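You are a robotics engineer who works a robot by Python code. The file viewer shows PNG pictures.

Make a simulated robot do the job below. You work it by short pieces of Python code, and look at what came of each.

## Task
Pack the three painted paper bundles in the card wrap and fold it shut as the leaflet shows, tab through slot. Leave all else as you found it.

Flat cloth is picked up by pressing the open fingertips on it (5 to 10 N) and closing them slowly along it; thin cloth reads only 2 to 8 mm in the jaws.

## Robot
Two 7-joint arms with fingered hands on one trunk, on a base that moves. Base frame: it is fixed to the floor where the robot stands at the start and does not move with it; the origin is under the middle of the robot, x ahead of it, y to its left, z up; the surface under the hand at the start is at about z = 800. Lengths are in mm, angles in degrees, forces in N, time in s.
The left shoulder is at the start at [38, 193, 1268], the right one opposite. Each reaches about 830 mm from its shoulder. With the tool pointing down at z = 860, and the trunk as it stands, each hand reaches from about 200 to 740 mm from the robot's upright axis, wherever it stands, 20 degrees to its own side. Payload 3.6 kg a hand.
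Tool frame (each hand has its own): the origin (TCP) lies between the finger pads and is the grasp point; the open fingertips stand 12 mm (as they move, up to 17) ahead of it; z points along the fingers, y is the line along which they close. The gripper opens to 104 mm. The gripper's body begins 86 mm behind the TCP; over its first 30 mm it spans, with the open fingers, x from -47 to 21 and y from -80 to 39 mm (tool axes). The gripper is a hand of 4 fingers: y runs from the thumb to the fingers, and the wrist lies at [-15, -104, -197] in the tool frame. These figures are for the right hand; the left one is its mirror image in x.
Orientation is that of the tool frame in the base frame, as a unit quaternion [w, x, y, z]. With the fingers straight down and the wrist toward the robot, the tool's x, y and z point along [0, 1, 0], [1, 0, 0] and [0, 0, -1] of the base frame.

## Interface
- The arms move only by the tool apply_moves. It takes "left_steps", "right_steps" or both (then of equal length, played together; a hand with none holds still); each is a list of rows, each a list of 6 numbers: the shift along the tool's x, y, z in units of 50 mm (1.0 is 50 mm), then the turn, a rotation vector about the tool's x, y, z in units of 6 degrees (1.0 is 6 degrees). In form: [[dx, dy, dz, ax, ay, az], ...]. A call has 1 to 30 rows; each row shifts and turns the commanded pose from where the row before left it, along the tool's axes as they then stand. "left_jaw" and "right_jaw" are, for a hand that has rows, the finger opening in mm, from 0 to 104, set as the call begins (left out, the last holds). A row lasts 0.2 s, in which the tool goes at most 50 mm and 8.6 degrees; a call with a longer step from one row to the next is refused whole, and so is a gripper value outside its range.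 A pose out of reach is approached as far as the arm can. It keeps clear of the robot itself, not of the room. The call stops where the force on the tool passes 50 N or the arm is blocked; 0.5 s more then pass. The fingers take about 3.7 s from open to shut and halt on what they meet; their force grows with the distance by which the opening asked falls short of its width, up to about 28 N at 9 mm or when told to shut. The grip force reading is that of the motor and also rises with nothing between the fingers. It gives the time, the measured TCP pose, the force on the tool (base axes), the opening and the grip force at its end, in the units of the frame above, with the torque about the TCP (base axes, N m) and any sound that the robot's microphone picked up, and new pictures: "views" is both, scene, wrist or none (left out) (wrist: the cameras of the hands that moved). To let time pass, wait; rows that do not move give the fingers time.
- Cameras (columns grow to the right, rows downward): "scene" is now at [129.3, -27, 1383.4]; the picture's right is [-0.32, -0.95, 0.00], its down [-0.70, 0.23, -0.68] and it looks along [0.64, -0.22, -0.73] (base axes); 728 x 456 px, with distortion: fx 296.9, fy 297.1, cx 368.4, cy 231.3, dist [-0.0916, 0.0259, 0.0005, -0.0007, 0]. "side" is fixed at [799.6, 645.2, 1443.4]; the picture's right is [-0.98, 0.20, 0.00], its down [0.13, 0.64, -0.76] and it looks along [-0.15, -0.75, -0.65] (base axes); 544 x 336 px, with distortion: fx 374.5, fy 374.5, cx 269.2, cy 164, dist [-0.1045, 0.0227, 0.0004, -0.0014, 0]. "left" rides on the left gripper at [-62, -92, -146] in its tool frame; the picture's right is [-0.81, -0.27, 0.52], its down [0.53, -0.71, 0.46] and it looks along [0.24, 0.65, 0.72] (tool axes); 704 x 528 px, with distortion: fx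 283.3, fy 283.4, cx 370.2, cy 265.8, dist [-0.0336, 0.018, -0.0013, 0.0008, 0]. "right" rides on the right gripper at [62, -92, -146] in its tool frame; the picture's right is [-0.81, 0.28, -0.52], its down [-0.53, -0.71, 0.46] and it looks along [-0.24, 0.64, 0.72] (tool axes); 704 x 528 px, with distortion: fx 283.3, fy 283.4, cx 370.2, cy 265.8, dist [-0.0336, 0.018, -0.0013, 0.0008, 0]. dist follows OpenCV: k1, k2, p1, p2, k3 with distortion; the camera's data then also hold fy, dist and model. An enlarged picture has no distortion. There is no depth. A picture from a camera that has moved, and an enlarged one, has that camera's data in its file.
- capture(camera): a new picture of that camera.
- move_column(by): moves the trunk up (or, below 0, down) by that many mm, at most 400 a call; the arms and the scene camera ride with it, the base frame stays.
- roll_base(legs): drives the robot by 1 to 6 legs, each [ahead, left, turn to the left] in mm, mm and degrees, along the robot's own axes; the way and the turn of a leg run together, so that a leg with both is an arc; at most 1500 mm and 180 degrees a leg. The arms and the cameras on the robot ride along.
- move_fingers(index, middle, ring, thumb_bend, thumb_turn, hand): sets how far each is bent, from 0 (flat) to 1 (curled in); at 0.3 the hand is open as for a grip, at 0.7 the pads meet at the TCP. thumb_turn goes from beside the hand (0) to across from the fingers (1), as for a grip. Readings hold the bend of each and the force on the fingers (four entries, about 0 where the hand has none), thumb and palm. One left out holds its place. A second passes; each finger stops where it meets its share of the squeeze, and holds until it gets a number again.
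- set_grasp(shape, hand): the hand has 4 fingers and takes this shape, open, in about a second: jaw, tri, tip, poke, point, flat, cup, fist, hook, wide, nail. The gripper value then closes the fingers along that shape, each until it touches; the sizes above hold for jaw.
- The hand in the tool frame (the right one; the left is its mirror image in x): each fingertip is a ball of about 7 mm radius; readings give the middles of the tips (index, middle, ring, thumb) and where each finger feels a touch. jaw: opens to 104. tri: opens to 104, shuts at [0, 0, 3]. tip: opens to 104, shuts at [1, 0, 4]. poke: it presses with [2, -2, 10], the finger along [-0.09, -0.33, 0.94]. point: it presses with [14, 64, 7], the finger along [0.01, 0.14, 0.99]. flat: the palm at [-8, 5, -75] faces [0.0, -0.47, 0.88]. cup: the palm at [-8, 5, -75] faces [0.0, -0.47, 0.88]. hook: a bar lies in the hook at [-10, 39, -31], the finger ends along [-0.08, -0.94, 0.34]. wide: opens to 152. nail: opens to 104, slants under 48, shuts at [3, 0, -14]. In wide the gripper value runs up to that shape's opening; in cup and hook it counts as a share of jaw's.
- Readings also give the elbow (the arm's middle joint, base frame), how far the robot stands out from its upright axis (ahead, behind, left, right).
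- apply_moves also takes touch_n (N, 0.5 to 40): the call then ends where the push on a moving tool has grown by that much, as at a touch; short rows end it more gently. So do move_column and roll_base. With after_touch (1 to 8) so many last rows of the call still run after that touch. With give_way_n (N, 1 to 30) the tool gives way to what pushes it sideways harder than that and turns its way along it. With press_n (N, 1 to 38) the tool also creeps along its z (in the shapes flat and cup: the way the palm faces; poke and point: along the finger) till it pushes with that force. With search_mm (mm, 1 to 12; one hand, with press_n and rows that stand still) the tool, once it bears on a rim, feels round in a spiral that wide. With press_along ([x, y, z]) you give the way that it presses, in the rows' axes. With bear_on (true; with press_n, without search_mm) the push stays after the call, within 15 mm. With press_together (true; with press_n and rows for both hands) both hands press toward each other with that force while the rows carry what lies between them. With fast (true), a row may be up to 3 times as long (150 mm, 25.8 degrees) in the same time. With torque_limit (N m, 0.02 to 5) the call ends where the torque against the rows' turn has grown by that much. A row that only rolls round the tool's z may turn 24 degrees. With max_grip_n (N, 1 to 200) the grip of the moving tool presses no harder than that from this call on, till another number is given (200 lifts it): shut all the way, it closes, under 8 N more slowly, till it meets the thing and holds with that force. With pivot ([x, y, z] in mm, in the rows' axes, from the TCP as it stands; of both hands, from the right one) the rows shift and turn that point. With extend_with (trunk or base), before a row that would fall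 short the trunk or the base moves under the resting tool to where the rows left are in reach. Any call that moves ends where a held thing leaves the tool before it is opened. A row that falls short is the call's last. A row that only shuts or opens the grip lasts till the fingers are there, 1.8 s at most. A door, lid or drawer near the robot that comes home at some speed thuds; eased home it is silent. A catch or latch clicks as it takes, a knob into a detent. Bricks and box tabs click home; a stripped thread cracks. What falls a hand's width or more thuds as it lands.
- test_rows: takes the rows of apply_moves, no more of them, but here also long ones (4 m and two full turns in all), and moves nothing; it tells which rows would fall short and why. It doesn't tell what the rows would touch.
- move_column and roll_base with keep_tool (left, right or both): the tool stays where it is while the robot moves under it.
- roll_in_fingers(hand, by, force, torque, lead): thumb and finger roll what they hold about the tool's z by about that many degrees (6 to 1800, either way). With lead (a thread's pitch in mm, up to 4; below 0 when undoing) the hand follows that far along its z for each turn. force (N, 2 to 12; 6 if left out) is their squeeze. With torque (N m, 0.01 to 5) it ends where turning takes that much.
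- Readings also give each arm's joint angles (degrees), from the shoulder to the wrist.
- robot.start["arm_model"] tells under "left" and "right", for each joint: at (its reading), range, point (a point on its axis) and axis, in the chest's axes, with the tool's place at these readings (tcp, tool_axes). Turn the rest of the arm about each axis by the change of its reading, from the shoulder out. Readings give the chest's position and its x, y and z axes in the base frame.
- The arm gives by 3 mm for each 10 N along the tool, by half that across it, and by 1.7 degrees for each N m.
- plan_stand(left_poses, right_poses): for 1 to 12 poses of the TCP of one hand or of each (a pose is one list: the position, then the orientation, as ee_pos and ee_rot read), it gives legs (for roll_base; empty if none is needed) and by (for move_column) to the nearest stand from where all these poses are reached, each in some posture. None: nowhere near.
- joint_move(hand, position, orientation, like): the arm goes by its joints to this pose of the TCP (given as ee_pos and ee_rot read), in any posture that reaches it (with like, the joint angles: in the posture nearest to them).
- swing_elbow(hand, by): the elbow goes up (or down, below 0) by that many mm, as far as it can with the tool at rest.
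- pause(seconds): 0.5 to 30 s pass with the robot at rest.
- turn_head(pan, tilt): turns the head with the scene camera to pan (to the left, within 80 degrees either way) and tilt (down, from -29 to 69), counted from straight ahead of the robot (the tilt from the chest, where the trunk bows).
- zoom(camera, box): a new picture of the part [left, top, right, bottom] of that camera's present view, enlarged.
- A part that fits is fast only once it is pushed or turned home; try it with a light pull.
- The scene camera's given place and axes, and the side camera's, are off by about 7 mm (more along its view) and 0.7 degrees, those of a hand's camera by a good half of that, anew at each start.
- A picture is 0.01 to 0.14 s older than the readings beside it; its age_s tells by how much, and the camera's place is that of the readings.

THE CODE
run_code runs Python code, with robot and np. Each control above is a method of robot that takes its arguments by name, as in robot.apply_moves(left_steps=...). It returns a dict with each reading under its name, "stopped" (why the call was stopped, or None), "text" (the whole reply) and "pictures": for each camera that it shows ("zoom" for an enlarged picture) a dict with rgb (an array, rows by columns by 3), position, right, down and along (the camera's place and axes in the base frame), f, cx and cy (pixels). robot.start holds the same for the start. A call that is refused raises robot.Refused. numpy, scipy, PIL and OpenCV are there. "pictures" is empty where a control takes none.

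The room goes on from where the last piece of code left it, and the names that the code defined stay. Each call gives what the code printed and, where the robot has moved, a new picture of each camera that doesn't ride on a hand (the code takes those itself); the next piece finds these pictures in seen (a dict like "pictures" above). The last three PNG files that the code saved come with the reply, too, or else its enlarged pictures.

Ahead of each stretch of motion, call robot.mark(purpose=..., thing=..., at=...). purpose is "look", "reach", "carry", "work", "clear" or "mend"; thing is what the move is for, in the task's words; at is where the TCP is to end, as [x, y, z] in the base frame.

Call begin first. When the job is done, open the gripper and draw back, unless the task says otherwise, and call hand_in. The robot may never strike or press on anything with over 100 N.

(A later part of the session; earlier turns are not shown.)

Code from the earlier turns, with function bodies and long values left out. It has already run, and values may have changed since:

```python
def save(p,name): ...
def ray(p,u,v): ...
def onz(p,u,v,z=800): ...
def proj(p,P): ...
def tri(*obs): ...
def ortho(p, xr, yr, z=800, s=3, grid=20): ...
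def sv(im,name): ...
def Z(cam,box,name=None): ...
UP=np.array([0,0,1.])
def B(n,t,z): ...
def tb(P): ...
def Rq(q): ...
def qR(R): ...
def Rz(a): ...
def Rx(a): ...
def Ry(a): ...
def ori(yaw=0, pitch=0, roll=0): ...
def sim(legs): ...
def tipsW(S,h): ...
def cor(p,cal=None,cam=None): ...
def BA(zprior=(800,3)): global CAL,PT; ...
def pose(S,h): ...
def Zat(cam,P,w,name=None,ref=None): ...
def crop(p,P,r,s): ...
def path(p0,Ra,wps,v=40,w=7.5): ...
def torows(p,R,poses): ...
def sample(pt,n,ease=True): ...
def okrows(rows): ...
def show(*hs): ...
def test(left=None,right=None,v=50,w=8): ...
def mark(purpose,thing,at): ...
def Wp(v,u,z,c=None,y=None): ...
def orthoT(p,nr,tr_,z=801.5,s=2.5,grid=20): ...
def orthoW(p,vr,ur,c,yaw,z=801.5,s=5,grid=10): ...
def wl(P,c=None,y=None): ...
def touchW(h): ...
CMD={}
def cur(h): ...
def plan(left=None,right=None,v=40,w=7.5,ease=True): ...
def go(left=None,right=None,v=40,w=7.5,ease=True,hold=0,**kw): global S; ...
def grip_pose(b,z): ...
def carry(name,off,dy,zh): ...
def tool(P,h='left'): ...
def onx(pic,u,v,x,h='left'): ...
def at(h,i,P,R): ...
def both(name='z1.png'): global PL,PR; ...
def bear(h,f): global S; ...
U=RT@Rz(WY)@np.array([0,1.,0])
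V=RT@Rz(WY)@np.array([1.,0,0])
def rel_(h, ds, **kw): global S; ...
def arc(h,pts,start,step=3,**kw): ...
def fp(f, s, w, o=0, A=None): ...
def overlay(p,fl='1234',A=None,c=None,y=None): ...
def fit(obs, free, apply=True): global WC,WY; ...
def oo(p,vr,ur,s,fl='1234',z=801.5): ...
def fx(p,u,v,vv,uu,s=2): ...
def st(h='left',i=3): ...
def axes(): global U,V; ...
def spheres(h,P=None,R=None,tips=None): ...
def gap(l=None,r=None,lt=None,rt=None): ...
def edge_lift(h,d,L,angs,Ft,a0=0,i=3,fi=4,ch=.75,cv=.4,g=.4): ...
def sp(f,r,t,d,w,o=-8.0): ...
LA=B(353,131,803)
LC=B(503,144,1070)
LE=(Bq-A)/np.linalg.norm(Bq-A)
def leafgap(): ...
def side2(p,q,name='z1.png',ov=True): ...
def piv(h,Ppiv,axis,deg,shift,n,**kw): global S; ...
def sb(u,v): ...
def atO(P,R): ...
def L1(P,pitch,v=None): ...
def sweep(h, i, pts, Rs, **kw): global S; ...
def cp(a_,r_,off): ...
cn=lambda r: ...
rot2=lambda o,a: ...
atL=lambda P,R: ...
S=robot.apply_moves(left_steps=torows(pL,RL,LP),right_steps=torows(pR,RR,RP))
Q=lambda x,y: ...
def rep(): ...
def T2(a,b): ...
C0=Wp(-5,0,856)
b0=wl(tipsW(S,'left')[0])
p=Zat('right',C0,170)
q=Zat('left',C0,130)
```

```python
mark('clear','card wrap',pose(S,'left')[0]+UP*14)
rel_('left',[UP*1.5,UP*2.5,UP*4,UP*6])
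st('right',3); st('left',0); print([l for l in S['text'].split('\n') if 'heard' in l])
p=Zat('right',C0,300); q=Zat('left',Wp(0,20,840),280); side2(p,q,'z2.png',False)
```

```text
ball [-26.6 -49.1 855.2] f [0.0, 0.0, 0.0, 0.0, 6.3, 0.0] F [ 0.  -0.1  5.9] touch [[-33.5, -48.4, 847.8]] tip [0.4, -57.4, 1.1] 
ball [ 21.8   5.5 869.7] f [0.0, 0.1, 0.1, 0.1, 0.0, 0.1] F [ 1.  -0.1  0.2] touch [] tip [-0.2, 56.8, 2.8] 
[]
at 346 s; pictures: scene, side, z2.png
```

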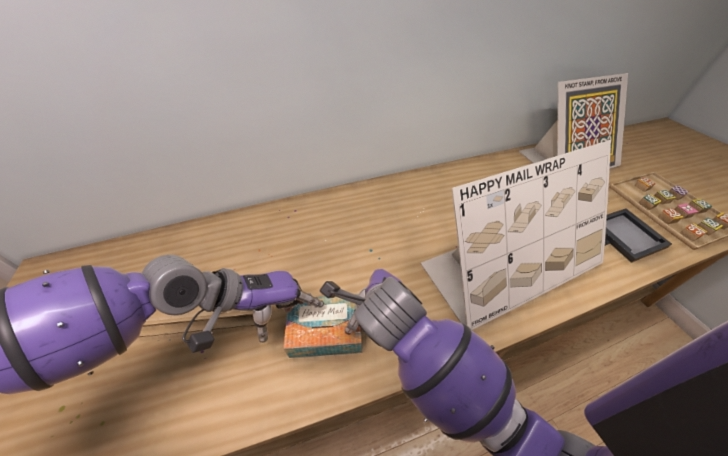

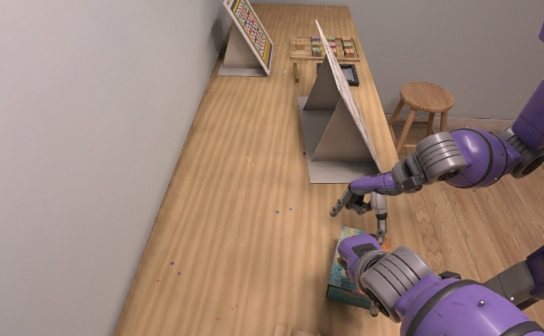

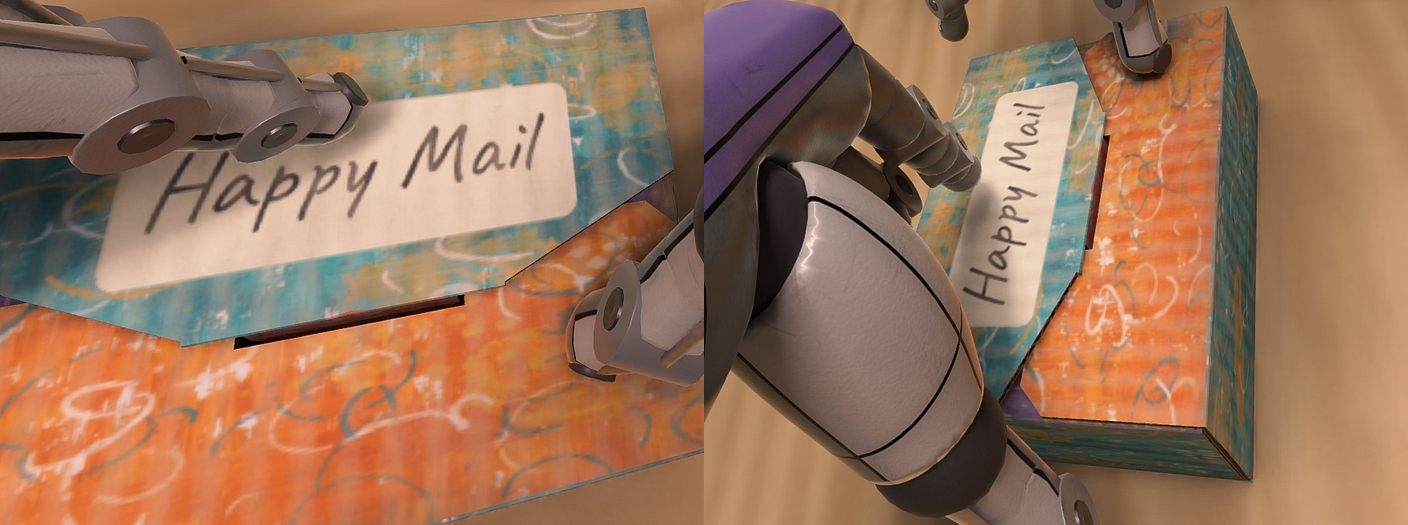

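```python
pL,RL=pose(S,'left'); pR,RR=pose(S,'right')
zs=(1.5,4,8,14,22,30)
LP=[(pL+UP*z*.7,RL) for z in zs]; RP=[(pR+UP*z,RR) for z in zs]
mark('clear','card wrap',RP[-1][0])
S=robot.apply_moves(left_steps=torows(pL,RL,LP),right_steps=torows(pR,RR,RP)); CMD.clear()
st('right',3); st('left',0); print([l for l in S['text'].split('\n') if 'heard' in l])
p=Zat('right',Wp(0,0,845),380); q=Zat('left',Wp(0,20,835),280); side2(p,q,'z2.png',False)
s=Zat('scene',Wp(0,0,835),130,'z3.png')
```

```text
ball [-28.4 -48.3 881. ] f [0.0, 0.0, 0.0, 0.1, 0.0, 0.0] F [-0.2  0.4  0.3] touch [] tip [-0.5, -58.6, 2.3] 
ball [ 23.2   4.7 889.5] f [0.0, 0.1, 0.1, 0.0, 0.0, 0.0] F [ 0.4 -0.8 -0.6] touch [] tip [0.1, 58.0, 2.3] 
[]
at 348 s; pictures: scene, side, z2.png, z3.png
```

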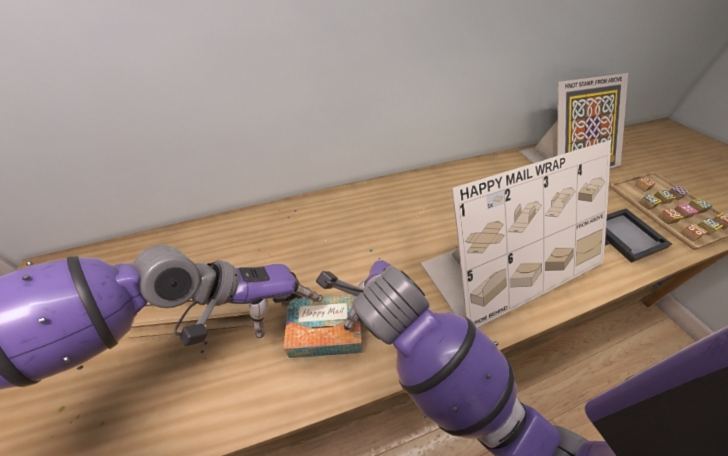

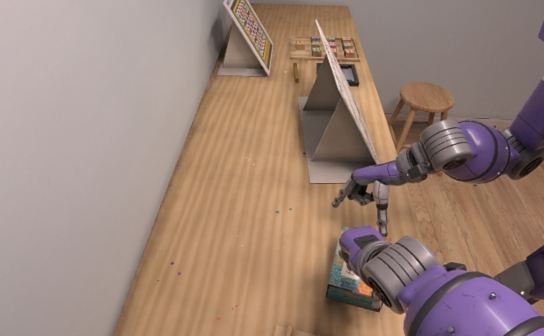

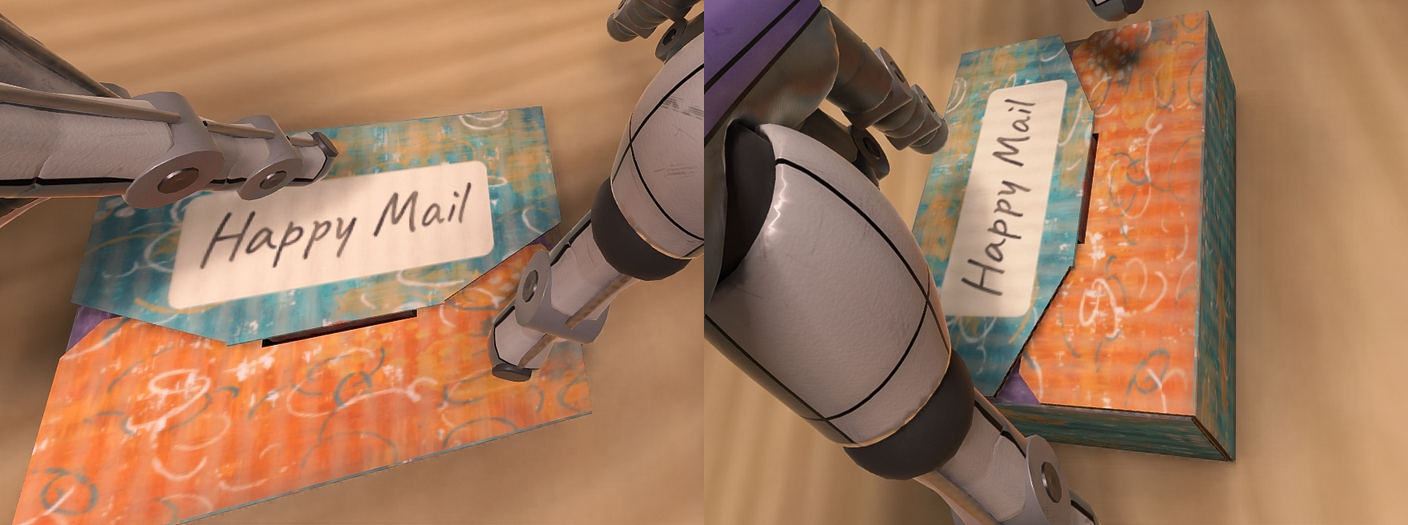

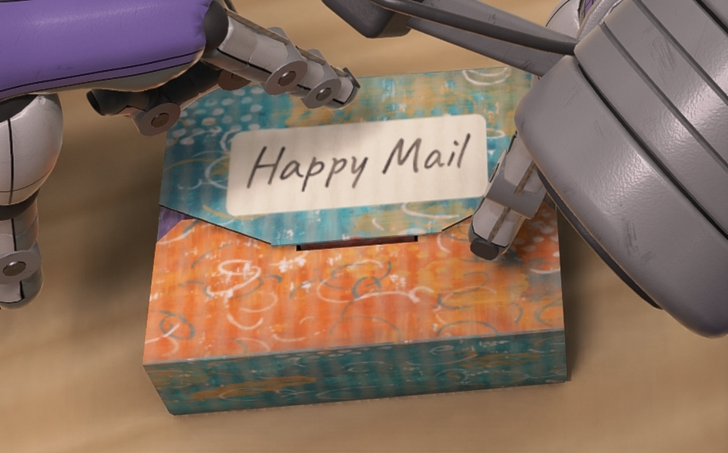

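```python
Z('scene',[440,135,640,335],'z1.png')
pL,RL=pose(S,'left'); pR,RR=pose(S,'right'); print(tb(pL),tb(pR))
wL=[(pL+UP*60+U*20,RL),(B(400,610,1000),ori(-45,5,0))]
wR=[(pR+UP*45-V*15,RR),(B(370,285,985),ori(-15,15,10))]
test(left=wL,right=wR)
for x in wR:
    C_,r_,n_=spheres('right',*x); G=np.array([LA+(LC-LA)*a+LE*b for a in np.linspace(0,1,30) for b in np.linspace(0,430,30)])
    D=np.linalg.norm(np.array(C_)[:,None]-G[None],axis=2).min(1)-np.array(r_); print('leaf',round(D.min()),n_[D.argmin()])
print([gap(l=a,r=b) for a,b in zip(wL,wR)])
```

```text
[463.4 457.  886.9] [456.5 321.5 877.9]
right hand would fall short: row 4, 5, 6 (row 4: joint 4 at its end (1 is at the shoulder); short by 23.0 mm and 7.0 degrees; the last pose is in reach with the trunk moved by -400.0 mm; with extend_with the robot looks for a place from which the rows are in reach)
left fingertips at the last pose, as now bent (base frame): [[574.0, 435.0, 1004.0], [549.0, 496.0, 1047.0], [561.0, 508.0, 1055.0], [515.0, 537.0, 994.0]]
right fingertips at the last pose, as now bent (base frame): [[481.0, 151.0, 998.0], [410.0, 171.0, 1029.0], [397.0, 159.0, 1032.0], [383.0, 207.0, 969.0]]
leaf 113 f2
leaf 126 f2
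[(87.6, 'f0tip', 'thumbtip'), (250.4, 'camera', 'camera')]
at 348 s; pictures: scene, side, z1.png
```

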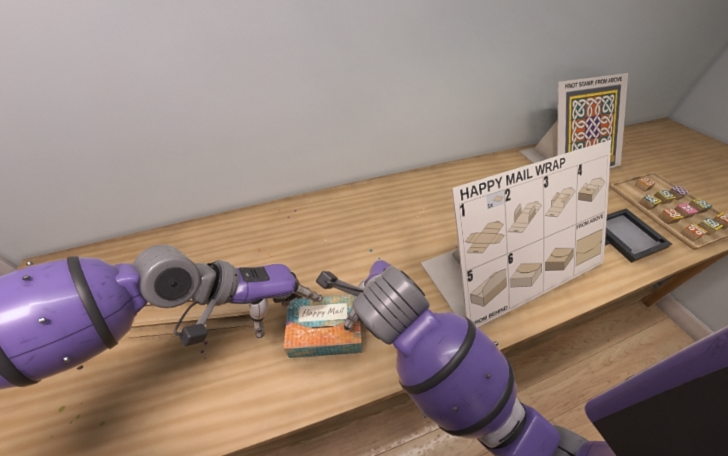

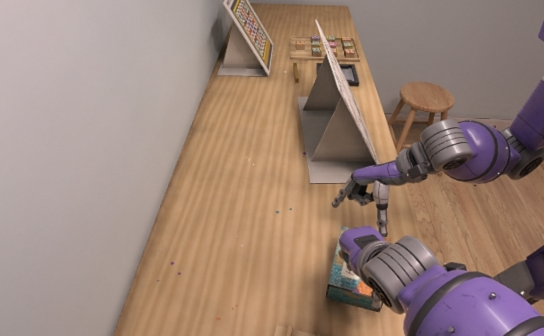

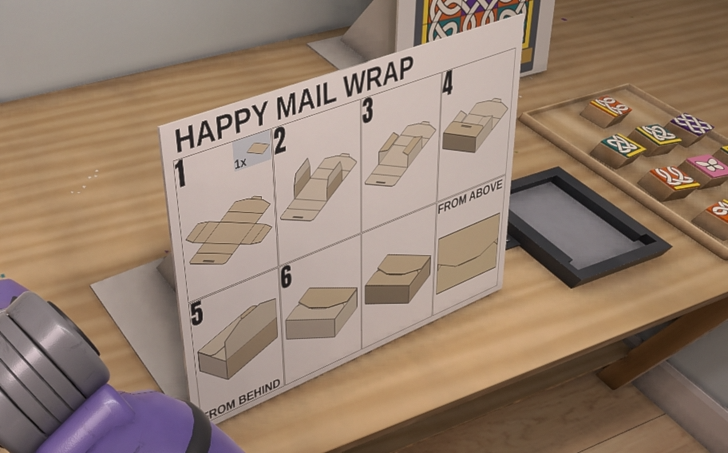

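```python
wL=[(pL+UP*60+U*20,RL),(B(430,590,1010),ori(-55,5,0))]
wR=[(pR+UP*55,RR),(B(440,295,1010),ori(-22,12,12))]
txt=robot.test_rows(**{k:r[:30] for k,r in plan(wL,wR,30,6,False).items()})['text']; print(txt)
C_,r_,n_=spheres('right',*wR[-1]); D=np.linalg.norm(np.array(C_)[:,None]-G[None],axis=2).min(1)-np.array(r_); print('leaf',D.min())
if txt.startswith('every row') and D.min()>60:
    mark('clear','card wrap',wR[-1][0])
    go(left=wL,right=wR,v=25,w=6); print(S['stopped'],leafgap(),S['left_grip_width'],S['right_grip_width'])
    S=robot.pause(seconds=4); print([l for l in S['text'].split('\n') if 'heard' in l])
    s=Zat('scene',Wp(0,0,830),130,'z1.png'); s2=Zat('side',Wp(0,0,830),110,'z2.png')
    a=robot.start['pictures']['side']['rgb']; b=robot.capture(camera='side')['pictures']['side']['rgb']
    sv(np.hstack([a,b]).astype(np.uint8),'z3.png')
```

```text
right hand would fall short: row 6, 7 (row 6: joint 4 at its end (1 is at the shoulder); short by 4.0 mm and 1.0 degrees; no clear posture reaches the last pose from here; it does with the base -71.0 mm ahead and 71.0 to the left; it does with the tool turned by [8.0, 12.0, 3.0] degrees about the base axes; with extend_with the robot looks for a place from which the rows are in reach)
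left fingertips at the last pose, as now bent (base frame): [[588.0, 404.0, 1014.0], [575.0, 468.0, 1057.0], [588.0, 478.0, 1065.0], [549.0, 514.0, 1004.0]]
right fingertips at the last pose, as now bent (base frame): [[548.0, 136.0, 1020.0], [481.0, 163.0, 1053.0], [467.0, 152.0, 1057.0], [456.0, 205.0, 997.0]]
leaf 107.91487856748437
at 348 s; pictures: scene, side
```

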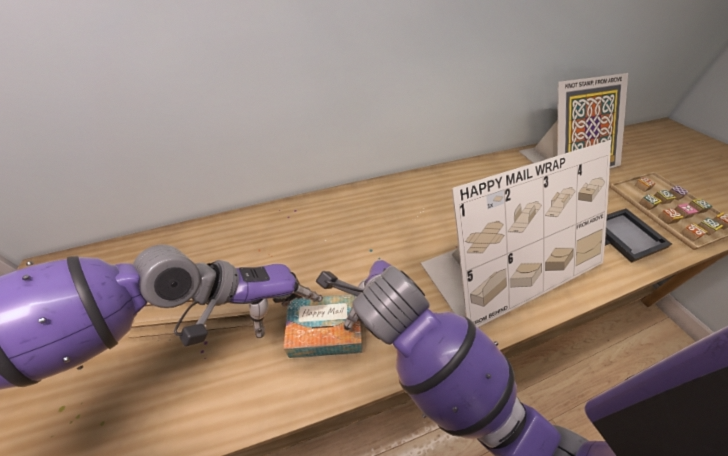

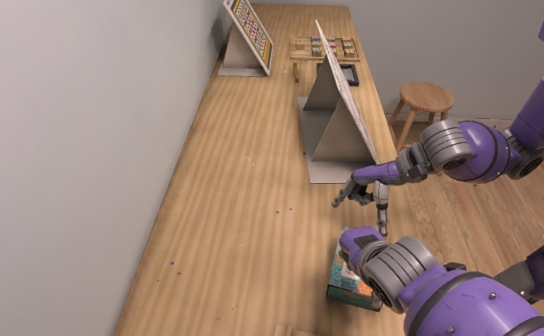

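```python
wR=[(pR+UP*55,RR),(B(470,305,1005),ori(-35,0,12))]
txt=robot.test_rows(**{k:r[:30] for k,r in plan(wL,wR,30,6,False).items()})['text']; print(txt)
C_,r_,n_=spheres('right',*wR[-1]); D=np.linalg.norm(np.array(C_)[:,None]-G[None],axis=2).min(1)-np.array(r_); print('leaf',D.min(),gap(l=wL[-1],r=wR[-1]))
if txt.startswith('every row') and D.min()>60:
    mark('clear','card wrap',wR[-1][0])
    go(left=wL,right=wR,v=25,w=6); print(S['stopped'],leafgap(),S['left_grip_width'],S['right_grip_width'])
    S=robot.pause(seconds=4); print([l for l in S['text'].split('\n') if 'heard' in l])
    s=Zat('scene',Wp(0,0,830),130,'z1.png'); s2=Zat('side',Wp(0,0,830),110,'z2.png')
    a=robot.start['pictures']['side']['rgb']; b=robot.capture(camera='side')['pictures']['side']['rgb']
    sv(np.hstack([a,b]).astype(np.uint8),'z3.png')
```

```text
every row is in reach
left fingertips at the last pose, as now bent (base frame): [[588.0, 404.0, 1014.0], [575.0, 468.0, 1057.0], [588.0, 478.0, 1065.0], [549.0, 514.0, 1004.0]]
right fingertips at the last pose, as now bent (base frame): [[571.0, 128.0, 1003.0], [517.0, 163.0, 1050.0], [501.0, 155.0, 1055.0], [496.0, 218.0, 1004.0]]
leaf 100.5928235731352 (167.2, 'palm', 'camera')
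None (101, 'f2') 98.0 101.6
[]
at 355 s; pictures: scene, side, z1.png, z2.png, z3.png
```

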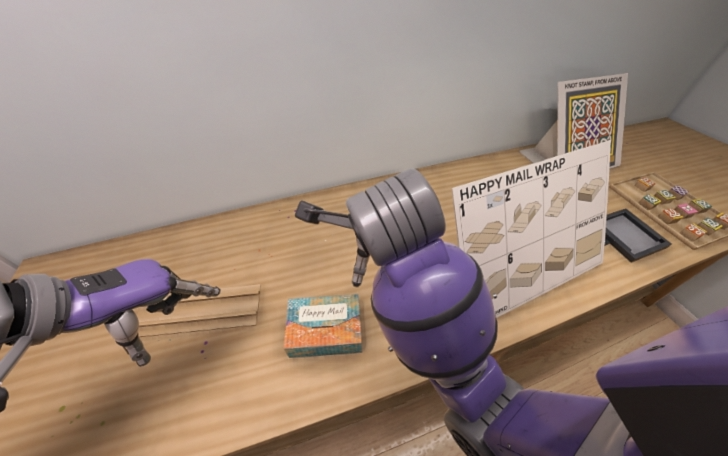

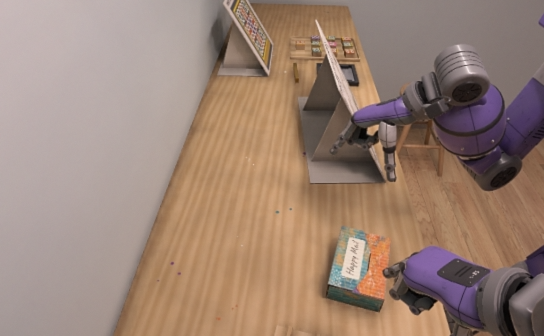

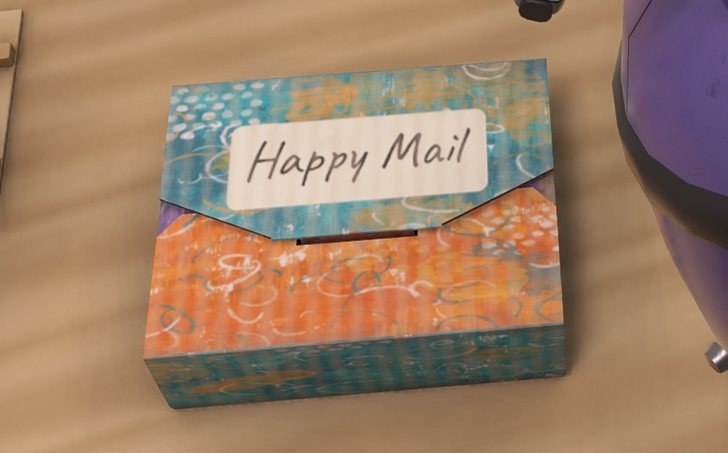

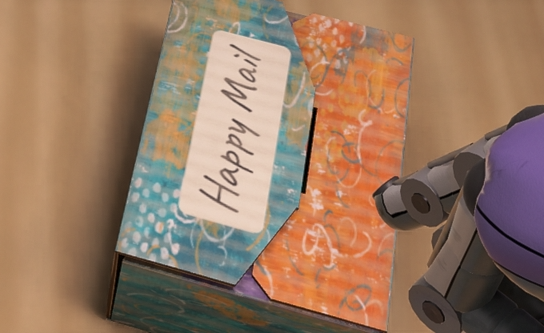

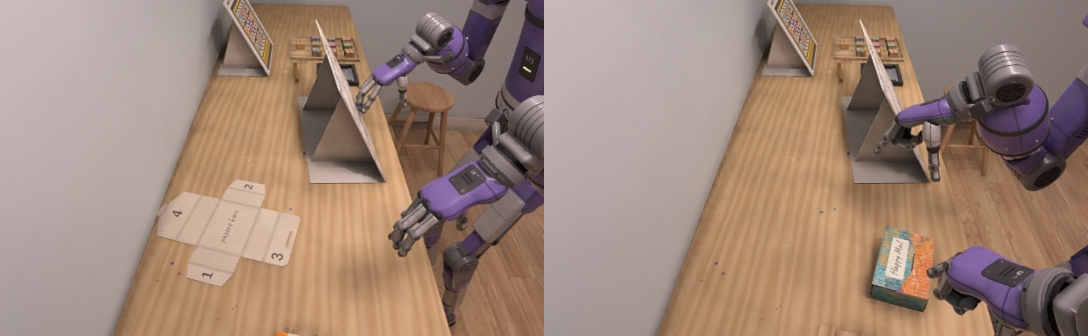

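Request:
hand_in()

```text
Handed in.
```

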